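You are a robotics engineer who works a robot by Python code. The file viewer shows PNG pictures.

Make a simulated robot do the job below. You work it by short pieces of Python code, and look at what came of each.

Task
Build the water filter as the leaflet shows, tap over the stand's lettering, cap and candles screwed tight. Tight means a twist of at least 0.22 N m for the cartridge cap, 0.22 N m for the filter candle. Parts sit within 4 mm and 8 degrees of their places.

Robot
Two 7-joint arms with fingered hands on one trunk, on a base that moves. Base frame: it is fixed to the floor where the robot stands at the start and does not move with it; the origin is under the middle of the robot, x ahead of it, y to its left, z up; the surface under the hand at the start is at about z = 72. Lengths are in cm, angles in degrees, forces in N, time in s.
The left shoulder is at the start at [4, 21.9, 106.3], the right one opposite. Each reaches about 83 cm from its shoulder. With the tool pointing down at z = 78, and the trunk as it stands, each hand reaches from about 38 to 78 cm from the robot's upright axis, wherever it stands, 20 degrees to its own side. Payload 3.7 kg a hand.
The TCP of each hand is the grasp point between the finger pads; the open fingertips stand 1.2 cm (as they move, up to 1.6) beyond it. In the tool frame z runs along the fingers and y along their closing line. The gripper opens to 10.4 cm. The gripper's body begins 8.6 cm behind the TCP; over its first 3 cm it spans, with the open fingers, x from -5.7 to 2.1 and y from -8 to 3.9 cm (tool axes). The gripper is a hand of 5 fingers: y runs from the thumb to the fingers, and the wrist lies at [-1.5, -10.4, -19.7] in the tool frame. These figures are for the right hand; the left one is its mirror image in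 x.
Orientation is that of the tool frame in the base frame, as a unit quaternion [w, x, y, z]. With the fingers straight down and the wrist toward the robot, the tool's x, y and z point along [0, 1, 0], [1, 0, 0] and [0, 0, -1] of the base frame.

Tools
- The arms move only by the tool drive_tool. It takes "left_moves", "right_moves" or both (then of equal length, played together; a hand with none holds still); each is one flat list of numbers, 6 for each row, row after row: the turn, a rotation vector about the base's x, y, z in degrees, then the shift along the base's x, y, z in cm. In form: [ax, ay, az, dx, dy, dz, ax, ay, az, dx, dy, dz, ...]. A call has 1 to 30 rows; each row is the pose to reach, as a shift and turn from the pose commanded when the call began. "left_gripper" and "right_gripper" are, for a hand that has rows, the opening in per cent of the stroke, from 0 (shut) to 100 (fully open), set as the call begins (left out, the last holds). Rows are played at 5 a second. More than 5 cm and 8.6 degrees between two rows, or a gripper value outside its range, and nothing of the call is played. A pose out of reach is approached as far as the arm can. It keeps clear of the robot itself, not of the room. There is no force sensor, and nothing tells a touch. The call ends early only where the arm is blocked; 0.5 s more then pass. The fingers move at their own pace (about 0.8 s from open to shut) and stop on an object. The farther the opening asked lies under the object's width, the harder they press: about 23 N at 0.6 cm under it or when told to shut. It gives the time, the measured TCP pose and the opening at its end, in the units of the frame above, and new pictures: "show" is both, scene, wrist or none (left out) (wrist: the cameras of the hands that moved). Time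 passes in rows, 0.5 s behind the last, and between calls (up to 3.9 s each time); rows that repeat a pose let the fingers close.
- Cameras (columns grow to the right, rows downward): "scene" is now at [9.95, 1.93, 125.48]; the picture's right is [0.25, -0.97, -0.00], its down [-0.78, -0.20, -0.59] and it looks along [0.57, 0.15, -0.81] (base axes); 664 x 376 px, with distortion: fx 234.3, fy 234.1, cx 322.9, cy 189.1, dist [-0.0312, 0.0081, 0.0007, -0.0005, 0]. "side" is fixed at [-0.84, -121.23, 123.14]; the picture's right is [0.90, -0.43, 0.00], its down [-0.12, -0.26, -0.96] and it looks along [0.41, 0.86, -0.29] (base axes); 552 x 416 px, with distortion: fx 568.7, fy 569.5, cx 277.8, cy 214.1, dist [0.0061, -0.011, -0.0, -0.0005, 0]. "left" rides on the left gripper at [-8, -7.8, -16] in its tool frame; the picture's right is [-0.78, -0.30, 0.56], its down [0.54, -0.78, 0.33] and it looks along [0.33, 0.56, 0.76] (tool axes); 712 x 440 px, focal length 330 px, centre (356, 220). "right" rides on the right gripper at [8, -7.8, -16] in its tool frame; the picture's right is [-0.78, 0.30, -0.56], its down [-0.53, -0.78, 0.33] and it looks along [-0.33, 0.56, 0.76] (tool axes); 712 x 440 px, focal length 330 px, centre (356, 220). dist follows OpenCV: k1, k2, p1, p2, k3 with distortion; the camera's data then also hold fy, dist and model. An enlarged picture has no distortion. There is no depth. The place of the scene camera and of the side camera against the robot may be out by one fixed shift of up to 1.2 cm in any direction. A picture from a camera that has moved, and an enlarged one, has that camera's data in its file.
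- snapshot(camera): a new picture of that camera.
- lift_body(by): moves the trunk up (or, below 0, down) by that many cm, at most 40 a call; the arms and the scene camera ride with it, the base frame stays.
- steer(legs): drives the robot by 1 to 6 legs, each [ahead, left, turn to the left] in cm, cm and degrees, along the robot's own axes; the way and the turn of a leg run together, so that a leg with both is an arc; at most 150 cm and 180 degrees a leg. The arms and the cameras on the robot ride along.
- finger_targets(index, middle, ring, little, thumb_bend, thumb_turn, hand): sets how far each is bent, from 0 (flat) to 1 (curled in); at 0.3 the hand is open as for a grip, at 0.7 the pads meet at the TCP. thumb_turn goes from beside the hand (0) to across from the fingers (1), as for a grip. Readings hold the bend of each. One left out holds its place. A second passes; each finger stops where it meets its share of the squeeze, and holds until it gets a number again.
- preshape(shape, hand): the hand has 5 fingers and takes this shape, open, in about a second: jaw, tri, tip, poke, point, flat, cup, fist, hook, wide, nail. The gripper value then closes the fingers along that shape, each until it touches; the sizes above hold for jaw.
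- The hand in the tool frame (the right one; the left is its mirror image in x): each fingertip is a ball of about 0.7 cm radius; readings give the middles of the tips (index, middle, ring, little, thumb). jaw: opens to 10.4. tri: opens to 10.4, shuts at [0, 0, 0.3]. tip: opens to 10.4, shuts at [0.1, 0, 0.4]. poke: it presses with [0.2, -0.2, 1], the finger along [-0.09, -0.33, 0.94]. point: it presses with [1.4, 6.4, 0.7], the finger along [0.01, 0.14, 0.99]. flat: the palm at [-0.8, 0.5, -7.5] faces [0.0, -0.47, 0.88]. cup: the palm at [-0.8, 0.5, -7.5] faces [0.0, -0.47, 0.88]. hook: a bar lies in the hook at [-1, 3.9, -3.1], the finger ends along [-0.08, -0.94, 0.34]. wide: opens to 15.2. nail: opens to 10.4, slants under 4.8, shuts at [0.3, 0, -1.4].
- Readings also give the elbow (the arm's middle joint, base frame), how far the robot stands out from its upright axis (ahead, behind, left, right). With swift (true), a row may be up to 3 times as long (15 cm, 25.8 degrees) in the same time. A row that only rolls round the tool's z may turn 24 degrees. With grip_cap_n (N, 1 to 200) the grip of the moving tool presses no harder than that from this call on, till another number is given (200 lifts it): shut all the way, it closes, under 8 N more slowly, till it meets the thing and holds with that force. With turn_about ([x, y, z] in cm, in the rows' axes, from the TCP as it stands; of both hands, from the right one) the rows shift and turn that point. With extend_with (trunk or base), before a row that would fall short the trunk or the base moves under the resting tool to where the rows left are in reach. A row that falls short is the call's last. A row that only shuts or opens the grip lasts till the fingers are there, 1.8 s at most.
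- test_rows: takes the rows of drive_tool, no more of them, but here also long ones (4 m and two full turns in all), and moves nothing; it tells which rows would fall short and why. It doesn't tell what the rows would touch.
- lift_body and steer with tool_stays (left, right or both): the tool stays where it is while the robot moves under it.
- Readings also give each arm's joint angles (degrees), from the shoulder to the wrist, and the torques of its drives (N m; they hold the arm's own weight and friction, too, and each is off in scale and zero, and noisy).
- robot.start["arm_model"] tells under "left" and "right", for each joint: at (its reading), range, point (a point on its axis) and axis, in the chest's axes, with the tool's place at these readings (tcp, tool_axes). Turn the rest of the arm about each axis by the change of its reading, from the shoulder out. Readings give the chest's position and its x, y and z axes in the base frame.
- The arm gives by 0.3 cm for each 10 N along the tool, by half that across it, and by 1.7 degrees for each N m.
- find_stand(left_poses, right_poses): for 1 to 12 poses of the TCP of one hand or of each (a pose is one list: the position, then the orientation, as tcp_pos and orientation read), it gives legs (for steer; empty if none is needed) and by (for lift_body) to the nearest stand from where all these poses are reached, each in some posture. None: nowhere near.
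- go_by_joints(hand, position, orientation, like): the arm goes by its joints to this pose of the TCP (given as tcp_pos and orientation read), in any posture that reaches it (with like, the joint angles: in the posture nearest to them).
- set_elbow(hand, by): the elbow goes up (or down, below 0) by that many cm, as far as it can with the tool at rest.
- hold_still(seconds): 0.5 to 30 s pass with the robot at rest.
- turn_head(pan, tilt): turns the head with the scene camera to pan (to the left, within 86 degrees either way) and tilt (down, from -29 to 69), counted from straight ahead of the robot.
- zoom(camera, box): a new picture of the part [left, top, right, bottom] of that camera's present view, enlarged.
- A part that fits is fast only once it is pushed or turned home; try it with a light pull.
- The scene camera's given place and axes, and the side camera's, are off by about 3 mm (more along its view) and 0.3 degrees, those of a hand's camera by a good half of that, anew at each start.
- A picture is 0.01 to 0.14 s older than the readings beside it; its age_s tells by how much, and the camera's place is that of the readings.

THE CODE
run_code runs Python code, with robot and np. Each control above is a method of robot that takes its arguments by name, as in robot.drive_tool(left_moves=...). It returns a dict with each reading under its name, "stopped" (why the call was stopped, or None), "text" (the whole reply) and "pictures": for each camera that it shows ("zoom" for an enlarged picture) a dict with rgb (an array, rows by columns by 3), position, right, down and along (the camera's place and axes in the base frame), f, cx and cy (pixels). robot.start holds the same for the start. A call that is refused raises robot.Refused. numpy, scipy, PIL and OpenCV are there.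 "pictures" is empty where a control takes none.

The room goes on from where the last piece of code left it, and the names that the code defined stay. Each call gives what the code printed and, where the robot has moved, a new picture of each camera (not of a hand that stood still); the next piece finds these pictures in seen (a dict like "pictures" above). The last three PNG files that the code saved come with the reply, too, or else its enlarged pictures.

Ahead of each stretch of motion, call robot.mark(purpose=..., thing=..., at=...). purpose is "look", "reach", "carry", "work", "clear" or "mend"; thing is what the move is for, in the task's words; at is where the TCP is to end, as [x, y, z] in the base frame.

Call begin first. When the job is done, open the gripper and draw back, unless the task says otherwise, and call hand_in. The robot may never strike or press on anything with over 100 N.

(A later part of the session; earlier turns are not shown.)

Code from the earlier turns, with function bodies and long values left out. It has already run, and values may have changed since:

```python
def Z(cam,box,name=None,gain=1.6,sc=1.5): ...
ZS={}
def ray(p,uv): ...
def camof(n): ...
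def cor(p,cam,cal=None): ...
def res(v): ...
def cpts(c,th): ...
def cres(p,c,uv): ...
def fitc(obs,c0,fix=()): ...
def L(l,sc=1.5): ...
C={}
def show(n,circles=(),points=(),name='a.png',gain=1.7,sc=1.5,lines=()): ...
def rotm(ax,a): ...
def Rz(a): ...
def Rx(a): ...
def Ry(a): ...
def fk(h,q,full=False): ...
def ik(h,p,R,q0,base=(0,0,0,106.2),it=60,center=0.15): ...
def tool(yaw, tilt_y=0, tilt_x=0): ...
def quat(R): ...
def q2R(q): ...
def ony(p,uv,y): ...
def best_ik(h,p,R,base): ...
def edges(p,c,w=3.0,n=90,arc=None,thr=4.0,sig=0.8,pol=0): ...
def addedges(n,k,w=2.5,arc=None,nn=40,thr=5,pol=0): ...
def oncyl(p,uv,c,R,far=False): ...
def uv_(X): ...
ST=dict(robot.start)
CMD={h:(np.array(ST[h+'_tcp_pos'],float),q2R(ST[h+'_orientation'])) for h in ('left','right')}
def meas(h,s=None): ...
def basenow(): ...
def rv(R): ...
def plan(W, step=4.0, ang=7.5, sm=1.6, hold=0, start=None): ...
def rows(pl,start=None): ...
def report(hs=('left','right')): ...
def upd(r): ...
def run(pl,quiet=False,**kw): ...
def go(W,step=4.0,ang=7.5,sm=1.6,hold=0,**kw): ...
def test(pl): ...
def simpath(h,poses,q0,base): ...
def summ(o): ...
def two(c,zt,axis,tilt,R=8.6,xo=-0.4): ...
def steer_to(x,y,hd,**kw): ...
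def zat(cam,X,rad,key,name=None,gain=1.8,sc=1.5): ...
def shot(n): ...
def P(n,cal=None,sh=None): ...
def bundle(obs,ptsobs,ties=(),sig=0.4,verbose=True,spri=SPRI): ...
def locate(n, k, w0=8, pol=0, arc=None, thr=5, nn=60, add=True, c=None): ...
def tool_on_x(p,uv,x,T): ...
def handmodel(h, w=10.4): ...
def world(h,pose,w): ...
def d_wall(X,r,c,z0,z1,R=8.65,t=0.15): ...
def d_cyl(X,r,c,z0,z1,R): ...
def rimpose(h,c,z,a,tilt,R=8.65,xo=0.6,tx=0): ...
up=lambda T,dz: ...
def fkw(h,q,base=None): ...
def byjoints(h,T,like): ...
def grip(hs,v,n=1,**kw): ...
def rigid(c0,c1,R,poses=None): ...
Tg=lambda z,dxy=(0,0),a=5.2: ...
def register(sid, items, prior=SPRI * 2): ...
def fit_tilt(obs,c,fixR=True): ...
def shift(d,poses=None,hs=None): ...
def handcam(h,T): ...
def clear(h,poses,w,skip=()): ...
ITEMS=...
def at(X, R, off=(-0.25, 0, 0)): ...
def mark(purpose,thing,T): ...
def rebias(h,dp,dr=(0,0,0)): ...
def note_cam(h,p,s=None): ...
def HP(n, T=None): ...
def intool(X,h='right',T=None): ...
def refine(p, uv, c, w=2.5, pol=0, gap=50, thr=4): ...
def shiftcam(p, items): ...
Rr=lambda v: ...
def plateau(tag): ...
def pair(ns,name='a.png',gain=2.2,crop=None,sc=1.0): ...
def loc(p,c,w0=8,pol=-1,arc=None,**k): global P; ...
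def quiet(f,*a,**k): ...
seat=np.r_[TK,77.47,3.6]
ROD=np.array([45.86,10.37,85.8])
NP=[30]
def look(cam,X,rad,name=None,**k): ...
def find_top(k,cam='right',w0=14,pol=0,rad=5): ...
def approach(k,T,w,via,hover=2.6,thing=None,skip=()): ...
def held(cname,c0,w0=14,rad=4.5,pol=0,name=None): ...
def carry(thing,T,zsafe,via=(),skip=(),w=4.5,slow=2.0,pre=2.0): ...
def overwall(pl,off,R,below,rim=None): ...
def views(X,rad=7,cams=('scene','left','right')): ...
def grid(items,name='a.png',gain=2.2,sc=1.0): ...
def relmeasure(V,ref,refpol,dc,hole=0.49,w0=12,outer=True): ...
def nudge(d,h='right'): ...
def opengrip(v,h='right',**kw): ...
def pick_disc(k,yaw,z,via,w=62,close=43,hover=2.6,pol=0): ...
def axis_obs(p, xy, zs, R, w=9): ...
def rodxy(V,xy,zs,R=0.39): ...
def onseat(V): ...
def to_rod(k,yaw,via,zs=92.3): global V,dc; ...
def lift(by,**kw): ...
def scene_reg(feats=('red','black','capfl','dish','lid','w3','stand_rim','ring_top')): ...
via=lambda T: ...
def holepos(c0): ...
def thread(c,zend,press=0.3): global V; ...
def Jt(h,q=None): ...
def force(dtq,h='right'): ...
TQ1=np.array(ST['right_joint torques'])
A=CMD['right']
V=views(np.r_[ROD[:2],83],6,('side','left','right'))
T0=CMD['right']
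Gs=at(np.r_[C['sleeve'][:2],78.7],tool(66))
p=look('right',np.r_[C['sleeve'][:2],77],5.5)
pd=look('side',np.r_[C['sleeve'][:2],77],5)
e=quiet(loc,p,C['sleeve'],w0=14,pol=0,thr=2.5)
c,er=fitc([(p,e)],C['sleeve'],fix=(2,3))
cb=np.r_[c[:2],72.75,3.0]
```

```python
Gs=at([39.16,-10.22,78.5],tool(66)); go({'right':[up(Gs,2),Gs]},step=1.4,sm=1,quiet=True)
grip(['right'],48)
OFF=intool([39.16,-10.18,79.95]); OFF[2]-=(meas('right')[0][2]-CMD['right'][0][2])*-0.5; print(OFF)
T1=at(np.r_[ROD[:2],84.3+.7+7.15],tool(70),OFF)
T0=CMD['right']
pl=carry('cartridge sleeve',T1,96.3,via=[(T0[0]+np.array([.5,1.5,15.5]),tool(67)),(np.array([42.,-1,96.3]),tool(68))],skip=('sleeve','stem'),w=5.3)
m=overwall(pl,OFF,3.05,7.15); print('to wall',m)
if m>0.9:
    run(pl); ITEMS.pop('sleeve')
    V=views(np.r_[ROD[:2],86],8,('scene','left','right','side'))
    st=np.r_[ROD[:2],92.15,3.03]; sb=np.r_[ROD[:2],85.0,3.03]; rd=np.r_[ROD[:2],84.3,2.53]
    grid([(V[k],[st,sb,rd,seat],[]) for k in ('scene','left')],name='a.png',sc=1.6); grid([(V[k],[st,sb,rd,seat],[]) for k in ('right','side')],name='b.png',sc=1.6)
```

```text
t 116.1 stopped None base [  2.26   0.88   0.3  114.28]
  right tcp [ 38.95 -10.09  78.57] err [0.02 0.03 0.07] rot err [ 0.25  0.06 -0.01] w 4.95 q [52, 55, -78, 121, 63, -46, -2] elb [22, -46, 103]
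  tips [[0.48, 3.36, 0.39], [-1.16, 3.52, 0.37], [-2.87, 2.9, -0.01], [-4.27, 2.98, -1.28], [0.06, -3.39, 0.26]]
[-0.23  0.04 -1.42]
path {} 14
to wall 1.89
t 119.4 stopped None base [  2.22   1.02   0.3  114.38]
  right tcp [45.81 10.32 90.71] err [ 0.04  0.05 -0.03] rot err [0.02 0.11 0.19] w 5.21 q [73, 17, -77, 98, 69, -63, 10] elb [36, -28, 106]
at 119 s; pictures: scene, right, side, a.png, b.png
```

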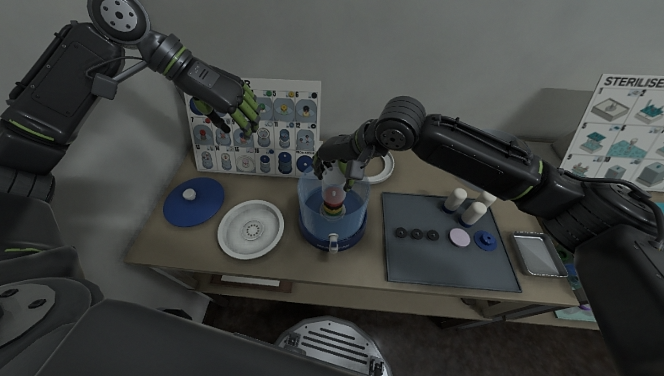

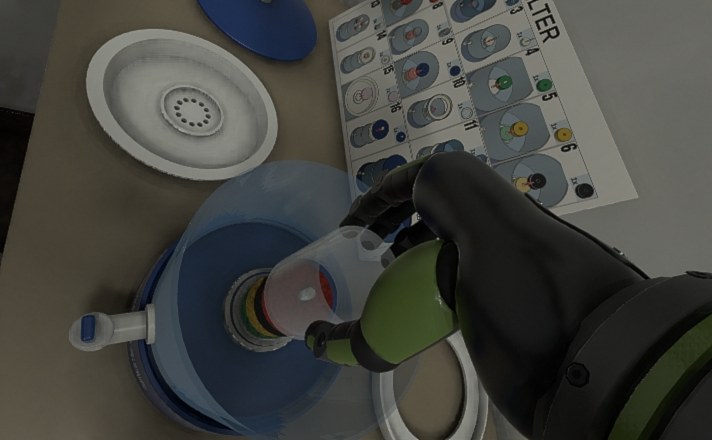

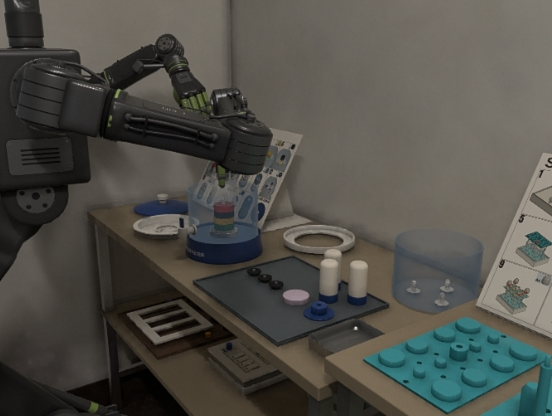

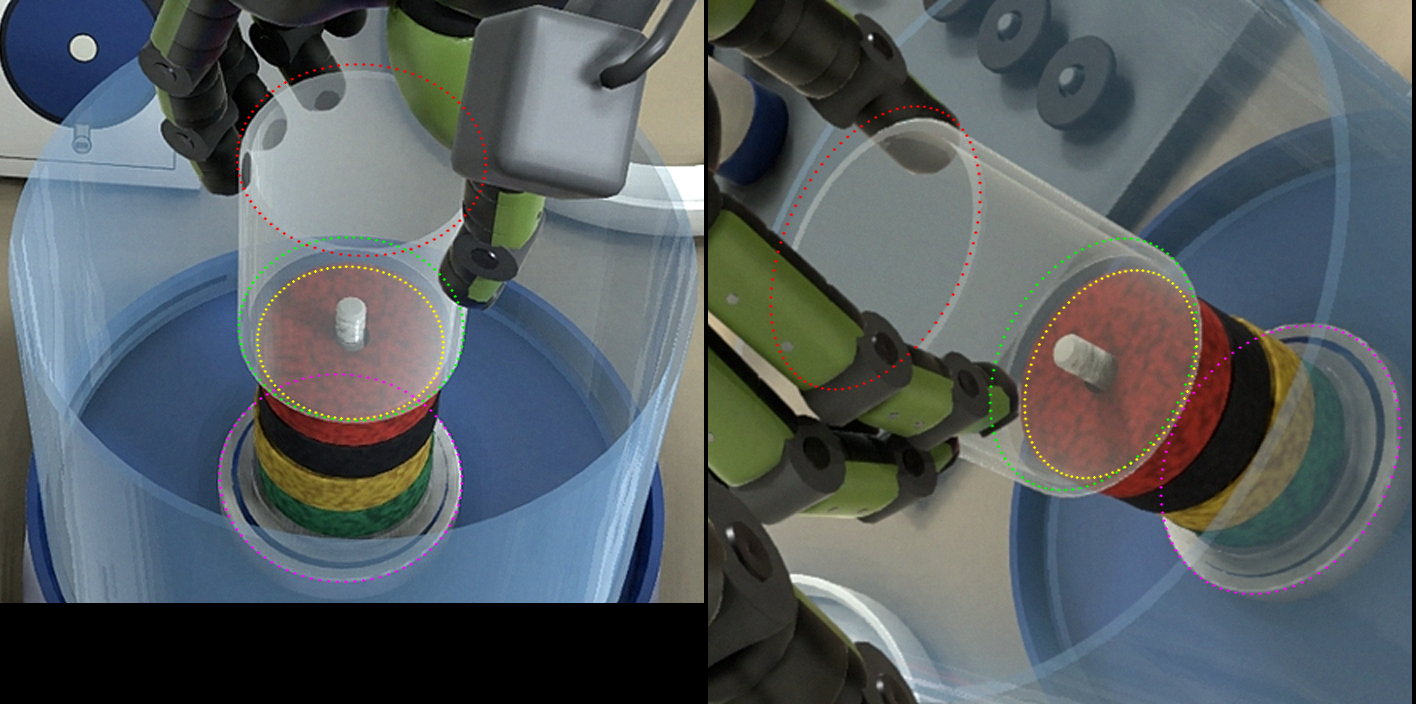

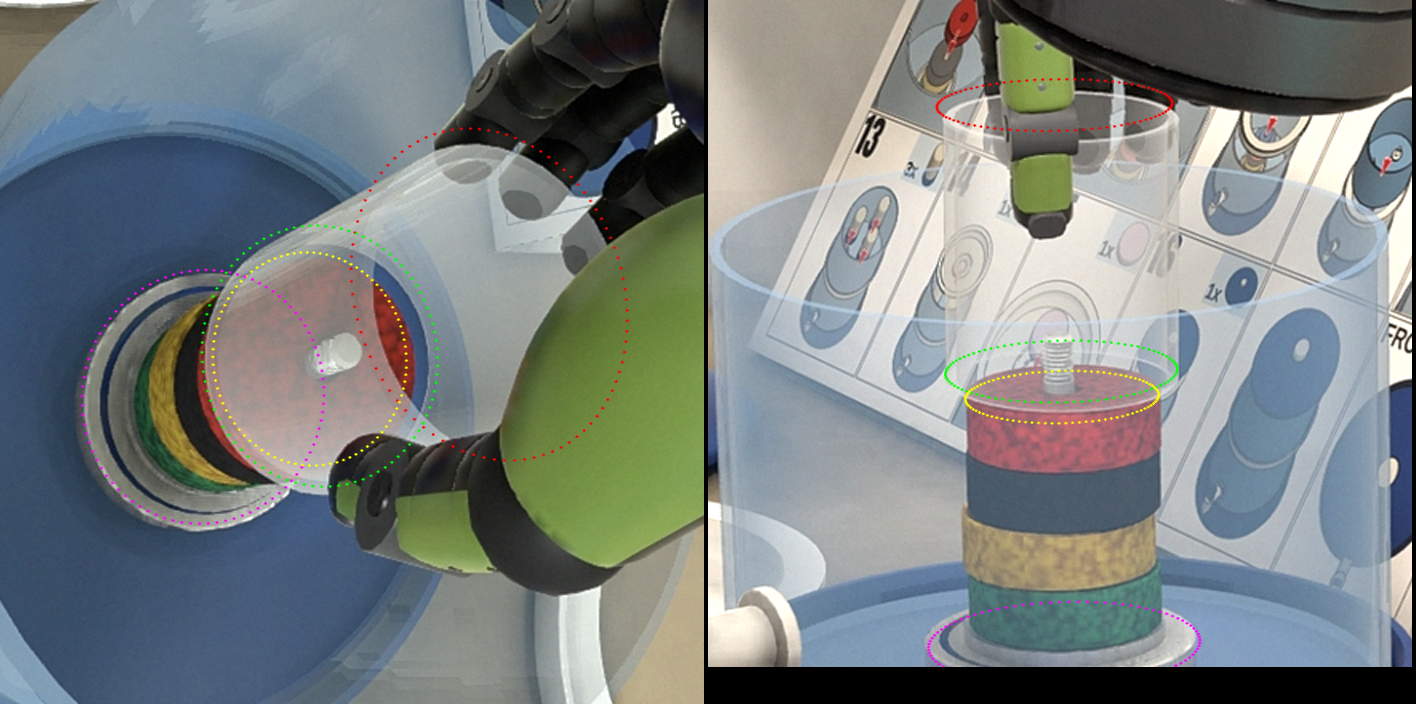

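```python
def gpt(u,v,k,sc=1.6,H=704):
    # a point of a two-picture grid, back in that picture's own pixels
    p=V[k]; h,w=p['rgb'].shape[:2]; W=int(round(w*sc)); cw=min(W,H); return np.array([u+(W-cw)//2,v])/sc
def lateral(p,pairs):
    # outline point pairs -> constraints on the axis
    out=[]
    for a,b in pairs:
        da,db=ray(p,a),ray(p,b); na=da[:2]/np.linalg.norm(da[:2]); nb=db[:2]/np.linalg.norm(db[:2]); m=(na+nb)/np.linalg.norm(na+nb); s=np.array([m[1],-m[0]])
        D=(ROD[:2]-p['position'][:2])@m; z=p['position'][2]+D*0.5*(da[2]/np.linalg.norm(da[:2])+db[2]/np.linalg.norm(db[:2]))
        out.append((s,(p['position'][:2]-ROD[:2])@s,z,D*np.linalg.norm(na-nb)/2))
    return out
for k in ('scene','side','left'):
    p=V[k]; print(k,'sleeve',[(round(z,1),round(axis_obs(p,ROD,np.linspace(z-.4,z+.4,5),3.02,w=7)[0],2)) for z in (85.4,86.4,87.4,88.4,89.4,90.6,91.3)],'red',round(axis_obs(p,ROD,np.linspace(82.9,83.7,5),2.53,w=6)[0],2),'green',round(axis_obs(p,ROD,np.linspace(78.3,79.2,5),2.53,w=6)[0],2),axis_obs(p,ROD,[85],3)[1])
for o in lateral(V['side'],[(gpt(944-708,118,'side'),gpt(1179-708,115,'side')),(gpt(946-708,378,'side'),gpt(1179-708,380,'side')),(gpt(967-708,440,'side'),gpt(1161-708,440,'side'))]): print(o)
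for o in lateral(V['scene'],[(gpt(237,175,'scene'),gpt(484,165,'scene')),(gpt(238,330,'scene'),gpt(465,330,'scene'))]): print(o)
```

```text
scene sleeve [(85.4, np.float64(-0.01)), (86.4, np.float64(-0.01)), (87.4, np.float64(0.01)), (88.4, np.float64(0.01)), (89.4, np.float64(0.02)), (90.6, np.float64(0.03)), (91.3, np.float64(0.02))] red 0.07 green -0.07 [ 0.18 -0.98  0.  ]
side sleeve [(85.4, np.float64(0.05)), (86.4, np.float64(0.03)), (87.4, np.float64(-0.16)), (88.4, np.float64(0.05)), (89.4, np.float64(-0.13)), (90.6, np.float64(-0.12)), (91.3, np.float64(0.0))] red 0.03 green -0.06 [ 0.94 -0.34  0.  ]
left sleeve [(85.4, np.float64(-0.04)), (86.4, np.float64(-0.04)), (87.4, np.float64(-0.05)), (88.4, np.float64(-0.08)), (89.4, np.float64(-0.17)), (90.6, np.float64(-0.11)), (91.3, np.float64(-0.1))] red -0.04 green 0.07 [-0.92 -0.39  0.  ]
(array([ 0.94, -0.34]), np.float64(0.17186087281823545), np.float64(91.83762259334742), np.float64(3.0278240531553253))
(array([ 0.94, -0.34]), np.float64(0.024836756481699668), np.float64(84.78852466646438), np.float64(3.042959755743443))
(array([ 0.94, -0.34]), np.float64(0.02104801611405148), np.float64(83.11788804681775), np.float64(2.5428551373507533))
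(array([ 0.18, -0.98]), np.float64(-0.02993808977338538), np.float64(91.80207364692237), np.float64(3.0094073422607637))
(array([ 0.18, -0.98]), np.float64(-0.008673120434626579), np.float64(85.00954002421443), np.float64(3.053234597110836))
at 119 s; pictures: none, as the robot has not moved
```

```python
cur=np.r_[ROD[0]+.03,ROD[1]+.005,84.75]
A=rigid(cur,np.r_[45.97,10.25,84.55],Rr([0,-1.1,0]),{'right':CMD['right']})['right']
go({'right':[A+(.4,),up(A,-.8)+(.6,),up(A,-5.4)+(1.3,),up(A,-7.15)+(.5,)]},sm=1)
V=views(np.r_[ROD[:2],81],6,('side','left','right')); grid([(V[k],[],[]) for k in V],name='b.png',sc=1.35)
```

```text
t 121.9 stopped None base [  2.16   1.01   0.31 114.33]
  right tcp [45.69 10.43 83.68] err [0.1  0.14 0.3 ] rot err [ 0.25 -0.11  0.19] w 5.21 q [66, 17, -81, 96, 61, -56, 8] elb [35, -28, 102]
at 122 s; pictures: scene, right, side, b.png
```

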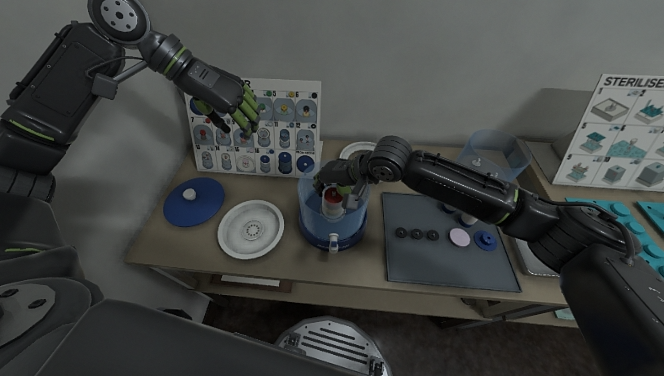

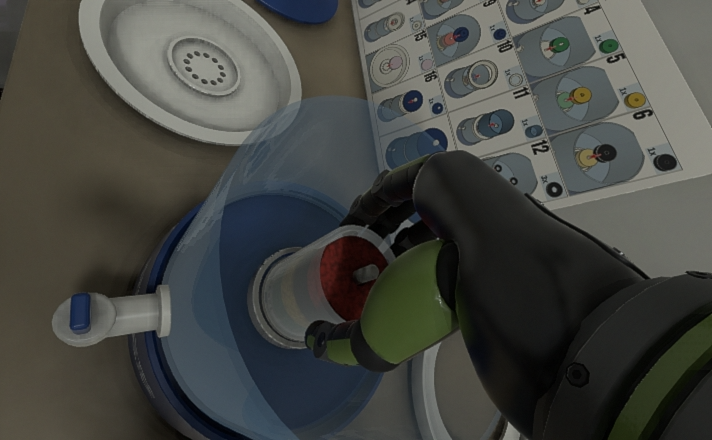

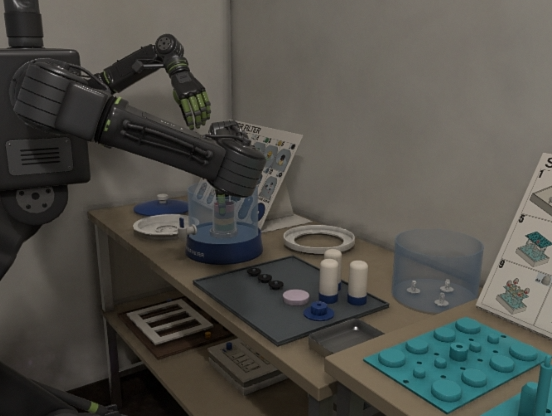

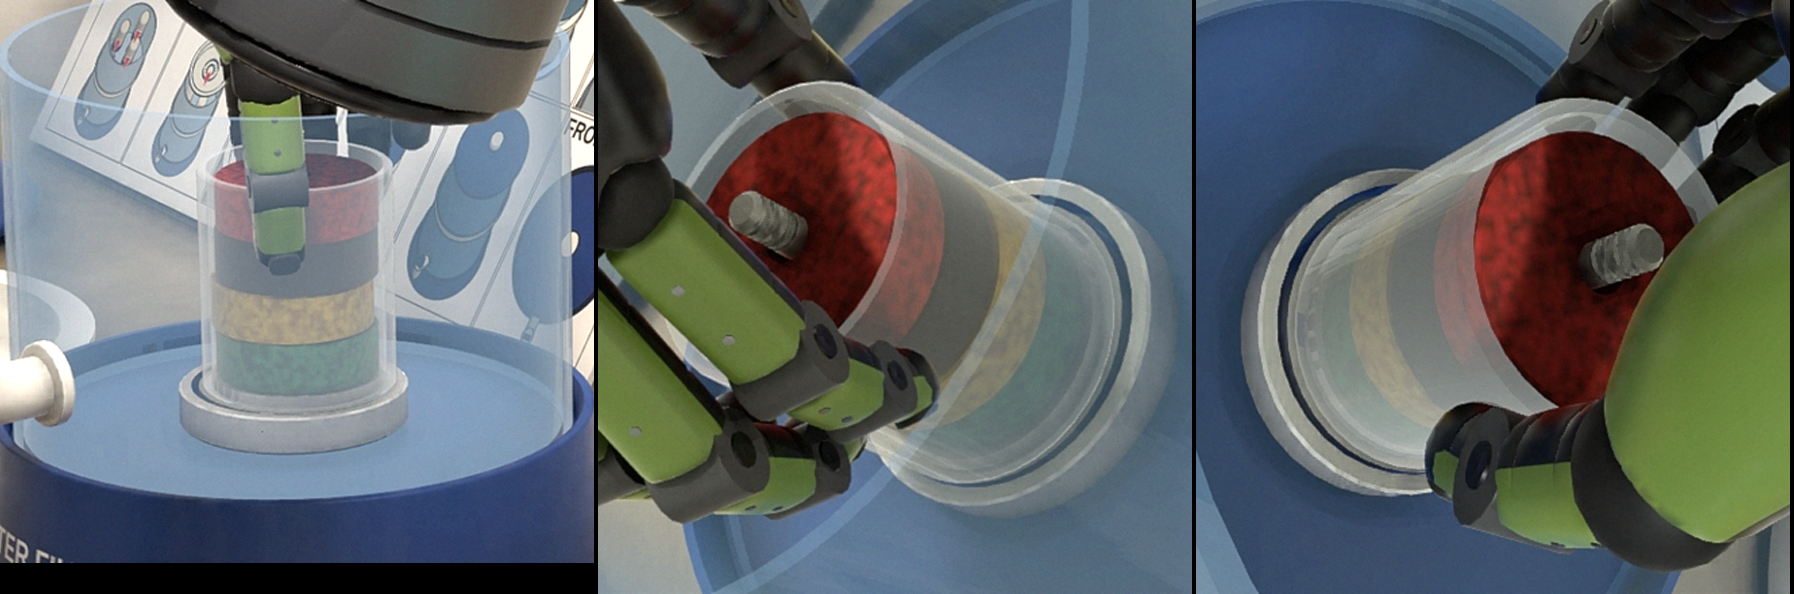

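```python
for yaw in (-30,-10,10,30,50,70,90,110,120,130,140,150):
    T=at(np.r_[C['capfl'][:2],74.25],tool(yaw)); r=best_ik('right',*T,basenow())
    print(yaw,clear('right',[T,up(T,3),up(T,6)],4.6,skip=('cap','capfl')),None if r is None else round(r[2]))
q=np.array(ST['right_joint angles'])
for ys in (range(70,181,10),range(70,-81,-10)):
    o=simpath('right',[at(np.r_[ROD[:2],86.3],tool(y)) for y in ys],q,basenow())
    print([(y,round(x[1],1),round(x[2]),x[3].round().astype(int).tolist()) for y,x in zip(ys,o)][::2])
pc_=look('scene',C['capfl'],4.5); e=quiet(loc,pc_,C['capfl'],w0=6,pol=0); print(fitc([(pc_,e)],C['capfl'],fix=(2,)))
pd=look('side',C['capfl'],3.5); cc=C['capfl']
grid([(pc_,[cc,np.r_[cc[:2],74.7,1.6],np.r_[cc[:2],74.7,.45]],[]),(pd,[cc,np.r_[cc[:2],74.7,1.6]],[])],sc=1.4)
```

```text
-30 {} 39
-10 {'c2': np.float64(1.45)} 39
10 {'c2': np.float64(0.58)} 43
30 {'c2': np.float64(0.06)} 50
50 {'pad': np.float64(1.89), 'c2': np.float64(0.21), 'c3': np.float64(1.45)} 59
70 {'pad': np.float64(1.08), 'c2': np.float64(-0.37), 'c3': np.float64(1.7)} 48
90 {'pad': np.float64(0.86), 'c2': np.float64(-1.05)} 35
110 {'pad': np.float64(0.86), 'c2': np.float64(-0.87)} 28
120 {'pad': np.float64(0.74), 'c2': np.float64(-0.29)} 24
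130 {'pad': np.float64(0.45), 'c2': np.float64(0.46)} 17
140 {'pad': np.float64(0.37), 'c2': np.float64(0.97)} 14
150 {'pad': np.float64(0.53), 'c2': np.float64(1.14)} 11
[(70, np.float64(0.0), 40, [35, -28, 103]), (90, np.float64(0.0), 38, [35, -27, 103]), (110, np.float64(0.0), 33, [36, -24, 104]), (130, np.float64(0.0), 27, [36, -21, 105]), (150, np.float64(0.0), 19, [37, -16, 107]), (170, np.float64(0.0), 9, [36, -11, 109])]
[(70, np.float64(0.0), 40, [35, -28, 103]), (50, np.float64(0.0), 39, [35, -27, 103]), (30, np.float64(0.0), 35, [35, -25, 103]), (10, np.float64(0.0), 26, [37, -22, 105]), (-10, np.float64(0.0), 19, [37, -18, 109]), (-30, np.float64(0.0), 15, [37, -14, 112]), (-50, np.float64(0.0), 8, [36, -11, 114]), (-70, np.float64(0.0), 3, [35, -8, 114])]
(array([ 49.62, -32.86,  73.08,   3.04]), 0.28)
at 122 s; pictures: a.png
```

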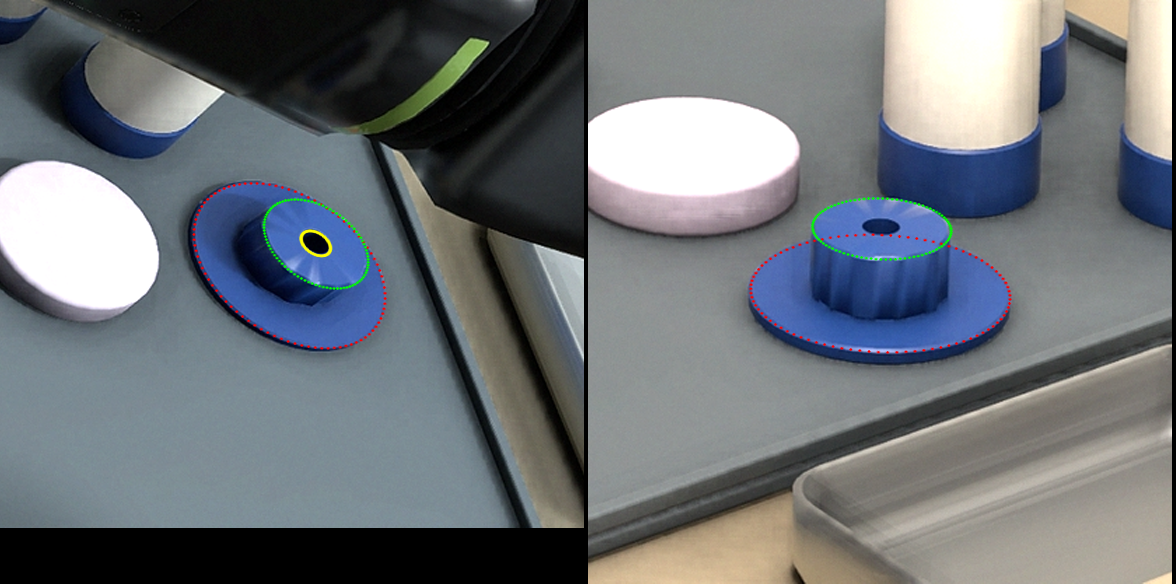

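```python
mark('clear','cartridge sleeve',up(CMD['right'],8))
run({'right':[up(CMD['right'],.3)]},right_gripper=70,quiet=True); opengrip(70) if ST['right_gripper_width']<6.8 else None
T0=CMD['right']; go({'right':[up(T0,1.5)+(1.5,),up(T0,4.5)]},step=3,sm=1,quiet=True)
V=views(np.r_[ROD[:2],82],6,('side','left','scene')); grid([(V[k],[np.r_[ROD[:2],84.62,3.03]],[(np.r_[ROD[:2],84.3],ROD)]) for k in V],name='b.png',sc=1.2)
Gc=at(np.r_[C['capfl'][:2],74.3],tool(-8))
approach('cap',Gc,45,[up(T0,8.5),(np.array([45.5,-12,92.2]),tool(40)),(np.array([48.5,-31,87.]),tool(-4))],hover=2.4,thing='cartridge cap',skip=('stem','capfl'))
p=look('right',C['capfl'],4.5); kt=np.r_[C['capfl'][:2],74.72,.43]
e=quiet(loc,p,C['capfl'],w0=14,pol=0,thr=2.5); c,er=fitc([(p,e)],C['capfl'],fix=(2,3)); print(c,er,len(e))
eh=quiet(loc,p,kt,w0=14,pol=1,thr=2,nn=30); ch,er=fitc([(p,eh)],kt,fix=(2,)); print(ch,er)
show(p,[c,ch],gain=2.4,sc=1.2)
```

```text
path {'c2': np.float64(1.55)} grip {'c2': np.float64(1.36)}
t 128.2 stopped None base [  2.2    1.     0.3  114.47]
  right tcp [ 49.54 -32.7   76.68] err [-0.09 -0.06 -0.02] rot err [ 0.17  0.15 -0.03] w 4.64 q [48, 68, -74, 108, 33, -52, 66] elb [17, -50, 106]
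[ 49.75 -32.9   73.08   3.  ] 1.58 33
[ 49.79 -32.91  74.72   0.44] 0.09
at 128 s; pictures: scene, right, side, b.png, a.png
```

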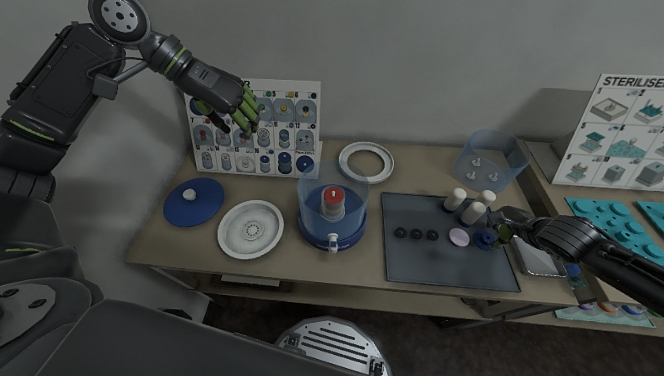

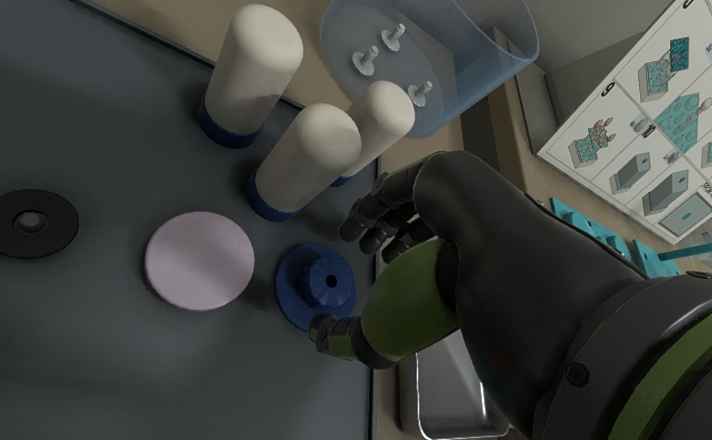

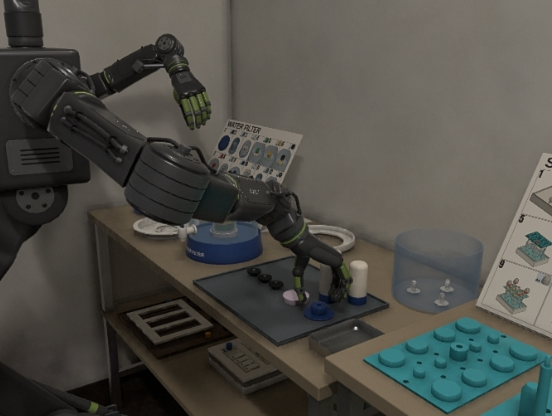

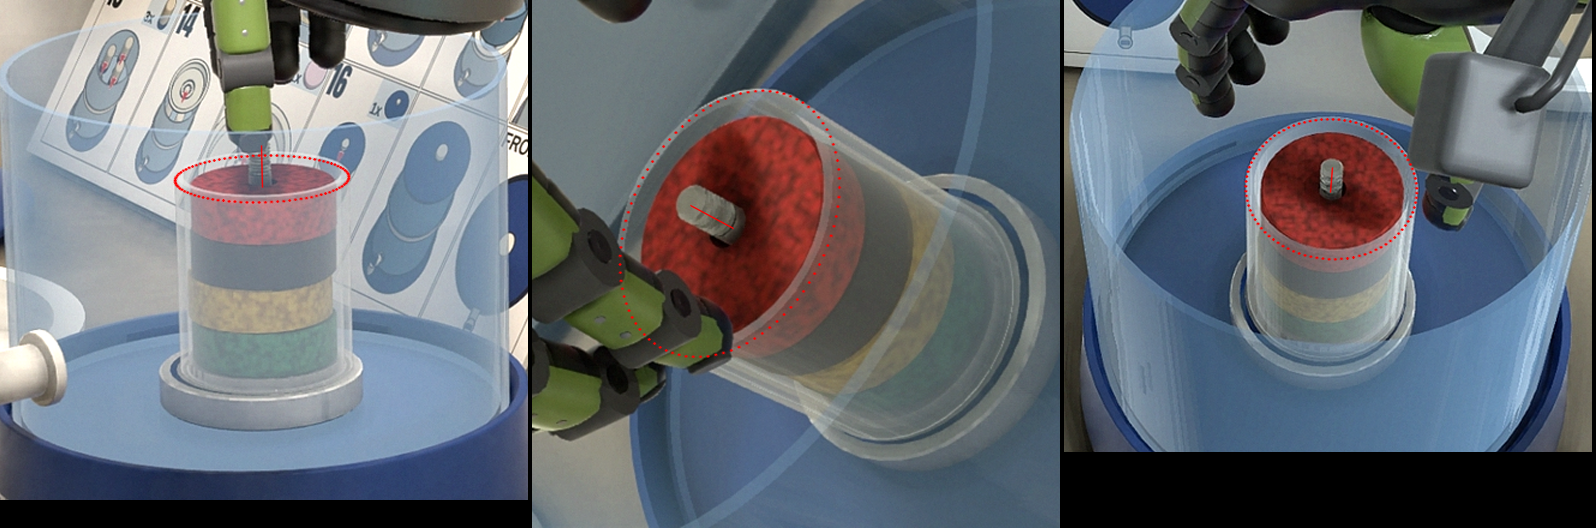

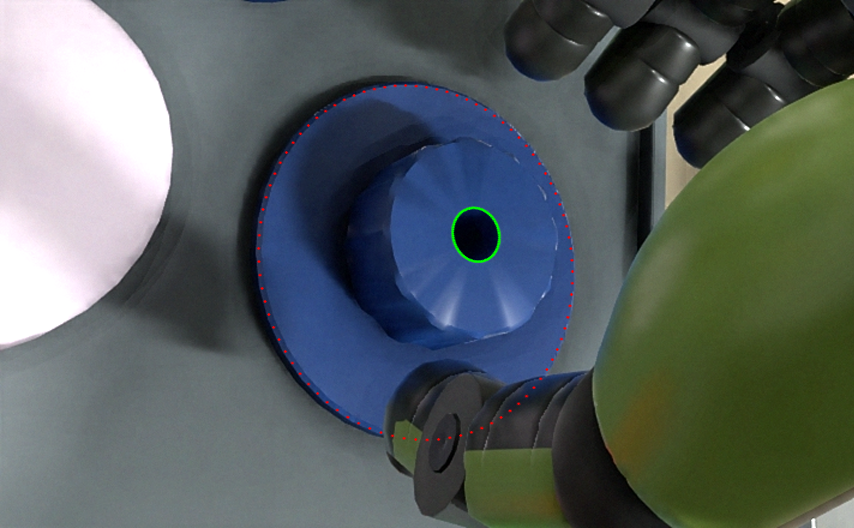

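```python
Gc=at([49.78,-32.91,74.3],tool(-8)); go({'right':[up(Gc,1.4),Gc]},step=1.2,sm=1,quiet=True)
grip(['right'],15)
def caphole(c0,w0=14):
    p=look('right',c0,3.6); hc=np.r_[c0[:3],.44]; e=quiet(loc,p,hc,w0=w0,pol=1,thr=1.5,nn=30); return fitc([(p,e)],hc,fix=(2,3))[0]
ch=caphole(ch); OFF=intool(ch); print('knob top in tool',OFF)
V=onseat(views(np.r_[ROD[:2],82],7.5,('scene','left','side')))
ROD[:2]=rodxy(V,ROD,np.linspace(84.8,85.5,7)); print('rod',ROD)
print('sleeve',rodxy(V,ROD,np.linspace(80.2,83.6,7),R=3.02))
T0=CMD['right']; T1=at(np.r_[ROD[:2],85.8+.6+2.0],tool(142),OFF)
mark('carry','cartridge cap',T1)
pl=plan({'right':[up(T0,1.2)+(1.5,),up(T0,6),(T0[0]+np.array([-1,1,11]),tool(0)),(np.array([46.5,-14,92.5]),tool(65)),(np.r_[T1[0][:2],92.5],tool(132)),up(T1,.8),T1+(1.5,)]},step=3.6,ang=8.2)
print(clear('right',pl['right'],2.6,skip=('cap','capfl','stem')),len(pl['right']),overwall(pl,OFF,3.05,2.0))
t=robot.test_rows(**rows(pl))['text']; print(t)
```

```text
t 130.7 stopped None base [  2.19   1.     0.3  114.47]
  right tcp [ 49.69 -32.7   74.45] err [-0.12 -0.04  0.15] rot err [ 0.16 -0.01 -0.03] w 2.27 q [46, 66, -74, 105, 30, -50, 67] elb [17, -49, 105]
  tips [[0.69, 1.96, 0.42], [-1.1, 2.04, 0.39], [-2.7, 1.41, 0.16], [-4.19, 1.65, -1.15], [0.11, -1.8, 0.2]]
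knob top in tool [-0.15  0.23 -0.42]
  rod scene 0.01 0.01
  rod left 0.01 0.01
  rod side 0.11 0.26
rod [46.06 10.19 85.8 ]
  rod scene 0.0 0.01
  rod left 0.01 0.01
  rod side -0.02 0.21
sleeve [46.04 10.19]
{'c2': np.float64(1.4)} 24 2.47
every row is in reach
right fingertips at the last pose, as now bent (base frame): [[44.1, 10.6, 87.6], [45.2, 12.0, 87.6], [46.7, 12.9, 87.9], [47.5, 14.2, 89.2], [47.5, 8.8, 87.7]]
at 131 s; pictures: scene, right, side, 388_zoom.png, 390_zoom.png, 392_zoom.png
```

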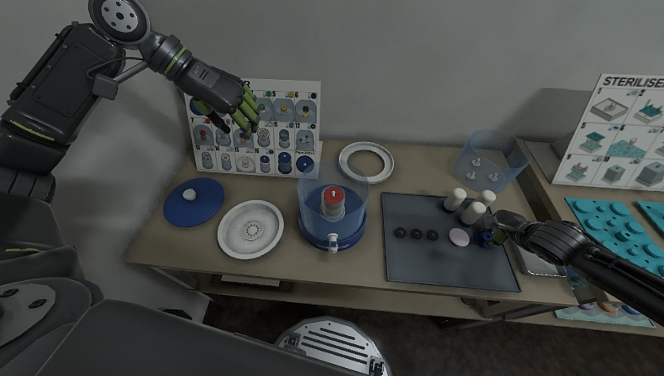

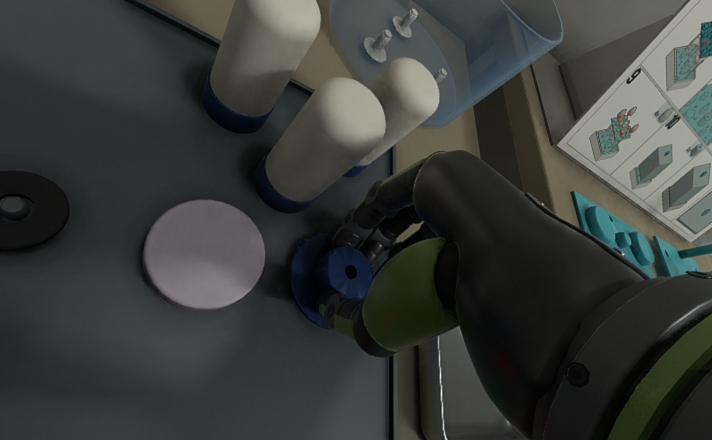

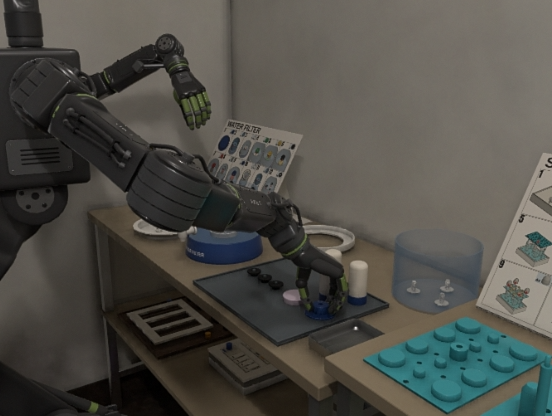

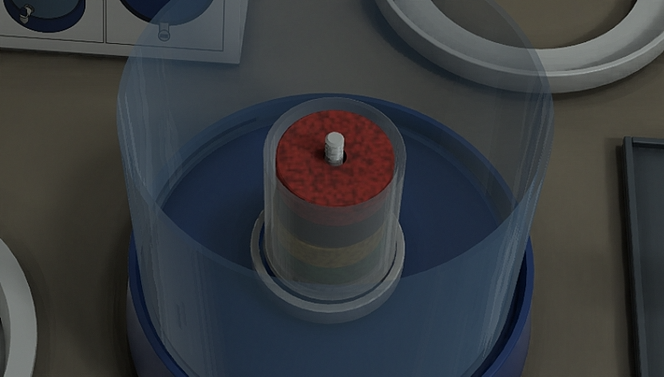

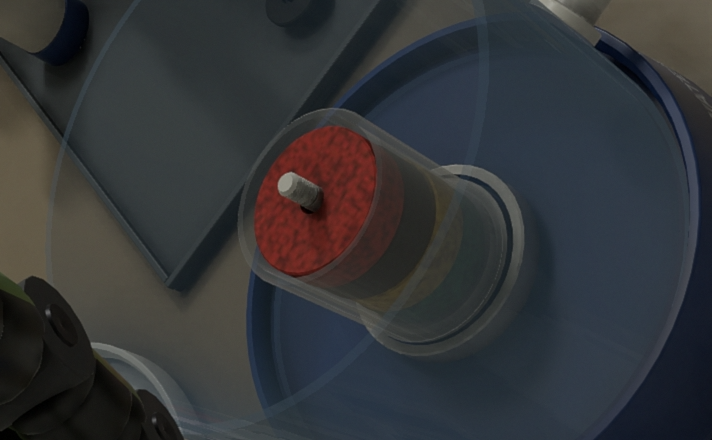

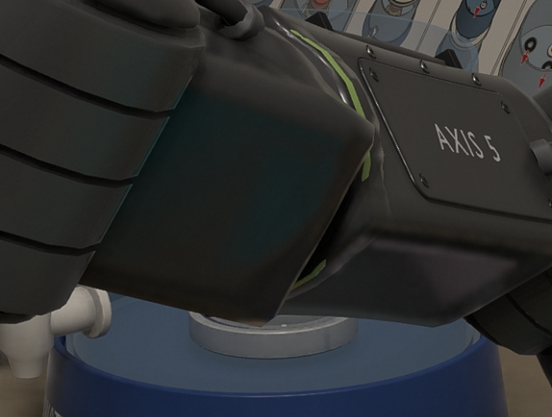

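```python
ROD[:2]=[46.0,10.22]
run(pl); ITEMS.pop('cap'); ITEMS.pop('capfl')
V=views(np.r_[ROD[:2],84],6.5,('scene','left','right','side'))
fl=np.r_[ROD[:2],86.4+.33,3.02]; kt=np.r_[ROD[:2],88.4,.44]; st=np.r_[ROD[:2],84.55,3.03]
grid([(V[k],[fl,kt,st,seat],[]) for k in ('scene','left')],name='a.png',sc=1.6); grid([(V[k],[fl,kt,st,seat],[]) for k in ('right','side')],name='b.png',sc=1.6)
```

```text
t 136.5 stopped None base [  2.2    1.05   0.3  114.24]
  right tcp [46.1   9.92 88.17] err [-0.04 -0.01  0.19] rot err [0.   0.   0.05] w 2.24 q [76, -1, -76, 57, 108, -90, -86] elb [37, -19, 107]
at 137 s; pictures: scene, right, side, a.png, b.png
```

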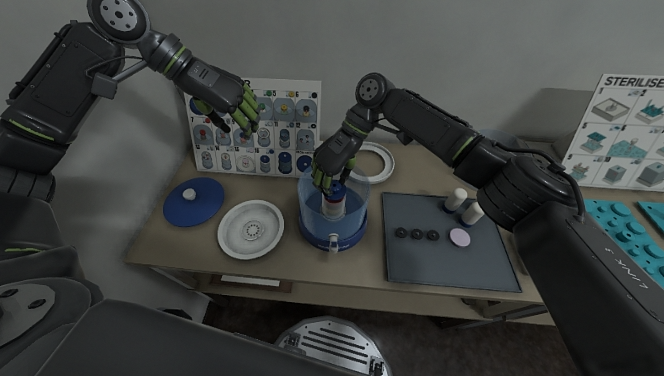

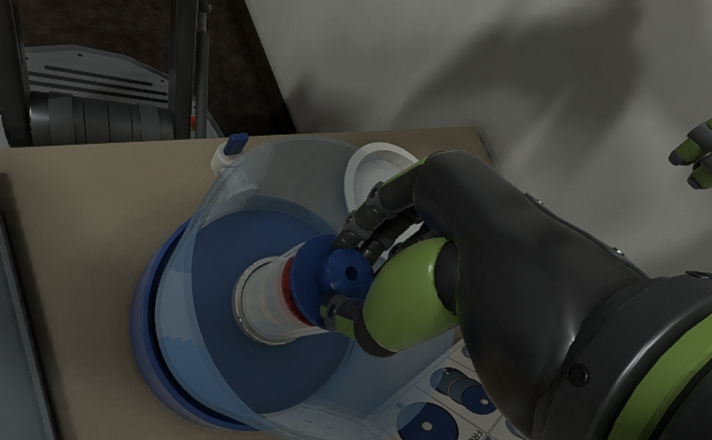

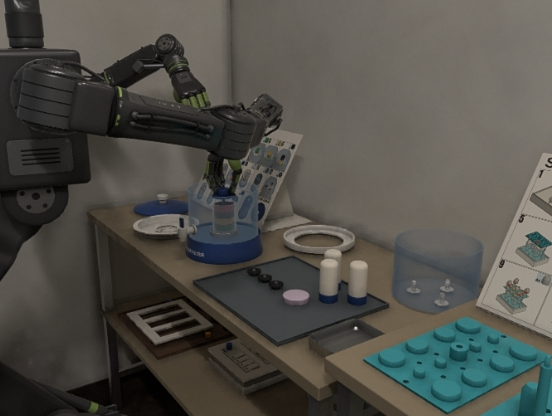

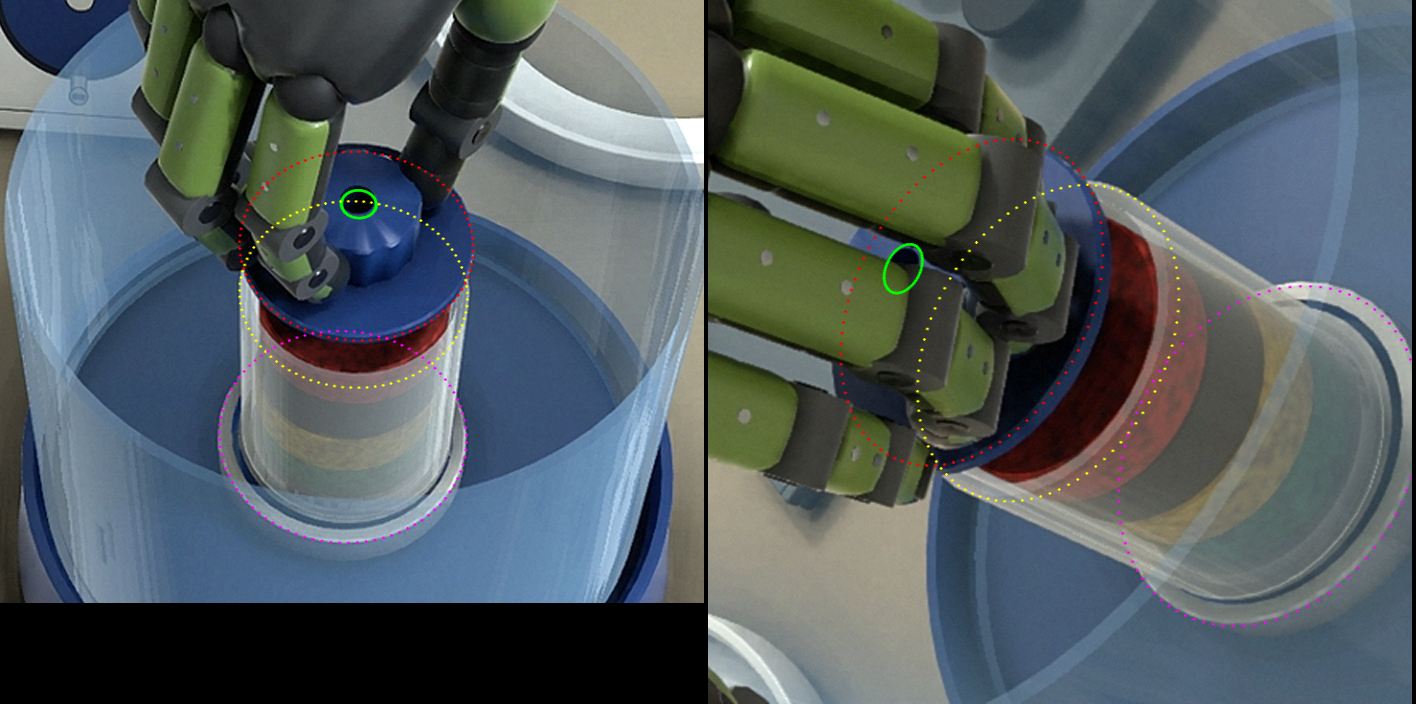

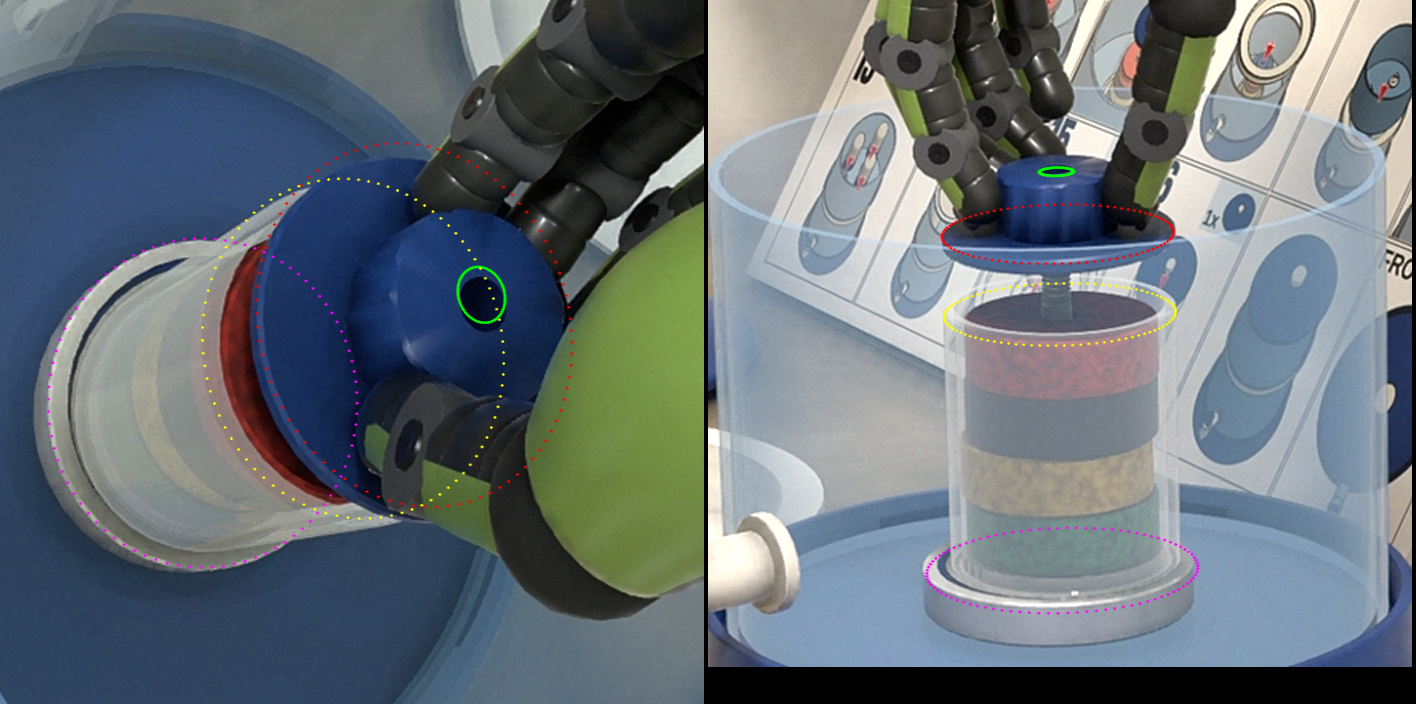

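```python
V2=onseat(V)
obs=[]
for k in ('scene','right'):
    e=quiet(loc,V2[k],kt,w0=10,pol=1,thr=1.5,nn=30); print(k,'hole',len(e),fitc([(V2[k],e)],kt,fix=(2,3))[0]-kt); obs.append((V2[k],e,1.65,.44))
# flange outline, from clicks refined on the edge
cl={'scene':[(472,235),(455,190),(420,160),(360,143)],'right':[(390,157),(340,165),(300,195)],'side':[]}
kf=fl.copy(); kf[2]+=.1
for k,arc in (('scene',(-110,10)),('scene',(150,280)),('right',(160,330)),('left',(60,160))):
    e=quiet(loc,V2[k],kf,w0=5,pol=0,thr=2.5,arc=arc); print(k,len(e),np.round(np.percentile(cres(V2[k],kf,e),[10,50,90]),1))
c,er=fitc([(o[0],o[1]) for o in obs],kt,fix=(3,)); print('hole',c,er)
sd=V2['side']; print('side knob',axis_obs(sd,ROD,np.linspace(88.0,88.4,5),1.58),'flange',axis_obs(sd,ROD,np.linspace(86.55,86.75,3),3.02),'sleeve',axis_obs(sd,ROD,np.linspace(82.5,84,7),3.02),'rod',axis_obs(sd,ROD,np.linspace(84.7,85.3,5),.39,w=4))
print('scene flange',axis_obs(V2['scene'],ROD,[86.7,86.8],3.02),'sleeve',axis_obs(V2['scene'],ROD,np.linspace(81,83.5,7),3.02))
pz=look('side',np.r_[ROD[:2],86.5],2.5); show(pz,[np.r_[ROD[:2],86.95,3.02]],gain=2.6,sc=1.9)
```

```text
scene hole 30 [0.12 0.04 0.   0.  ]
right hole 30 [0.12 0.01 0.   0.  ]
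scene 31 [-3.5 -1.8  1.1]
scene 53 [-3.2 -2.9 -0.9]
right 22 [-4.9 -3.   2. ]
left 44 [-1.4  0.   1.1]
hole [46.12 10.25 88.38  0.44] 0.39
side knob (np.float64(-0.09359588588438882), array([ 0.94, -0.34,  0.  ]), np.float64(0.22495572940337208)) flange (np.float64(0.13577387830147952), array([ 0.94, -0.34,  0.  ]), np.float64(0.014756850275757728)) sleeve (np.float64(0.06301232940840348), array([ 0.94, -0.34,  0.  ]), np.float64(0.30884027886253346)) rod (np.float64(0.010459869320734762), array([ 0.94, -0.34,  0.  ]), np.float64(0.007834373052479433))
scene flange (np.float64(0.3243945540632499), array([ 0.18, -0.98,  0.  ]), np.float64(0.04656312312970498)) sleeve (np.float64(0.06565142486419255), array([ 0.18, -0.98,  0.  ]), np.float64(0.012935065513999996))
at 137 s; pictures: a.png
```

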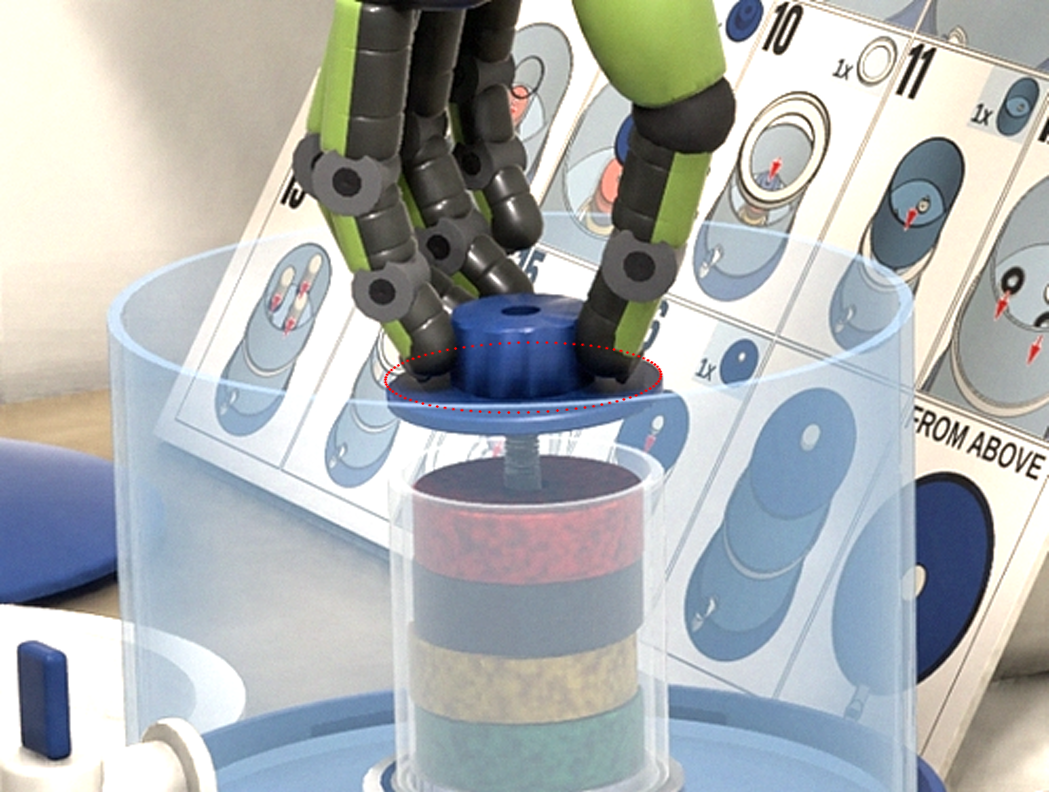

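```python
cur=np.r_[ROD[0]+.11,ROD[1],86.4]
A=rigid(cur,np.r_[ROD[:2],86.1],Rr(np.array([.34,.94,0])*1.2),{'right':CMD['right']})['right']
TQ0=np.array(ST['right_joint torques'])
run({'right':[A,up(A,-.3),up(A,-.6),up(A,-.9)]})
print(np.array(ST['right_joint torques'])-TQ0,ST['right_fingertips'])
SIDEBOX=[195,165,255,210]
def sideview(name='a.png',box=None,sc=1.6):
    NP[0]+=1; k='d%d_x'%NP[0]; ZS[k]=Z('side',box or SIDEBOX,name,gain=2.6,sc=sc); return k
SIDEBOX=[178,163,270,232]; S1=sideview()
```

```text
t 137.6 stopped None base [  2.19   1.06   0.3  114.24]
  right tcp [46.14  9.78 86.8 ] err [ 0.08 -0.13  0.02] rot err [0.27 0.1  0.1 ] w 2.23 q [74, -1, -76, 55, 108, -90, -87] elb [37, -18, 106]
[ 0.25 -0.48  0.   -0.34 -0.31  0.    0.02] [[0.56, 1.9, 0.37], [-1.1, 2.04, 0.39], [-2.7, 1.41, 0.16], [-4.19, 1.65, -1.15], [-0.14, -1.82, 0.32]]
at 138 s; pictures: scene, right, side, a.png
```

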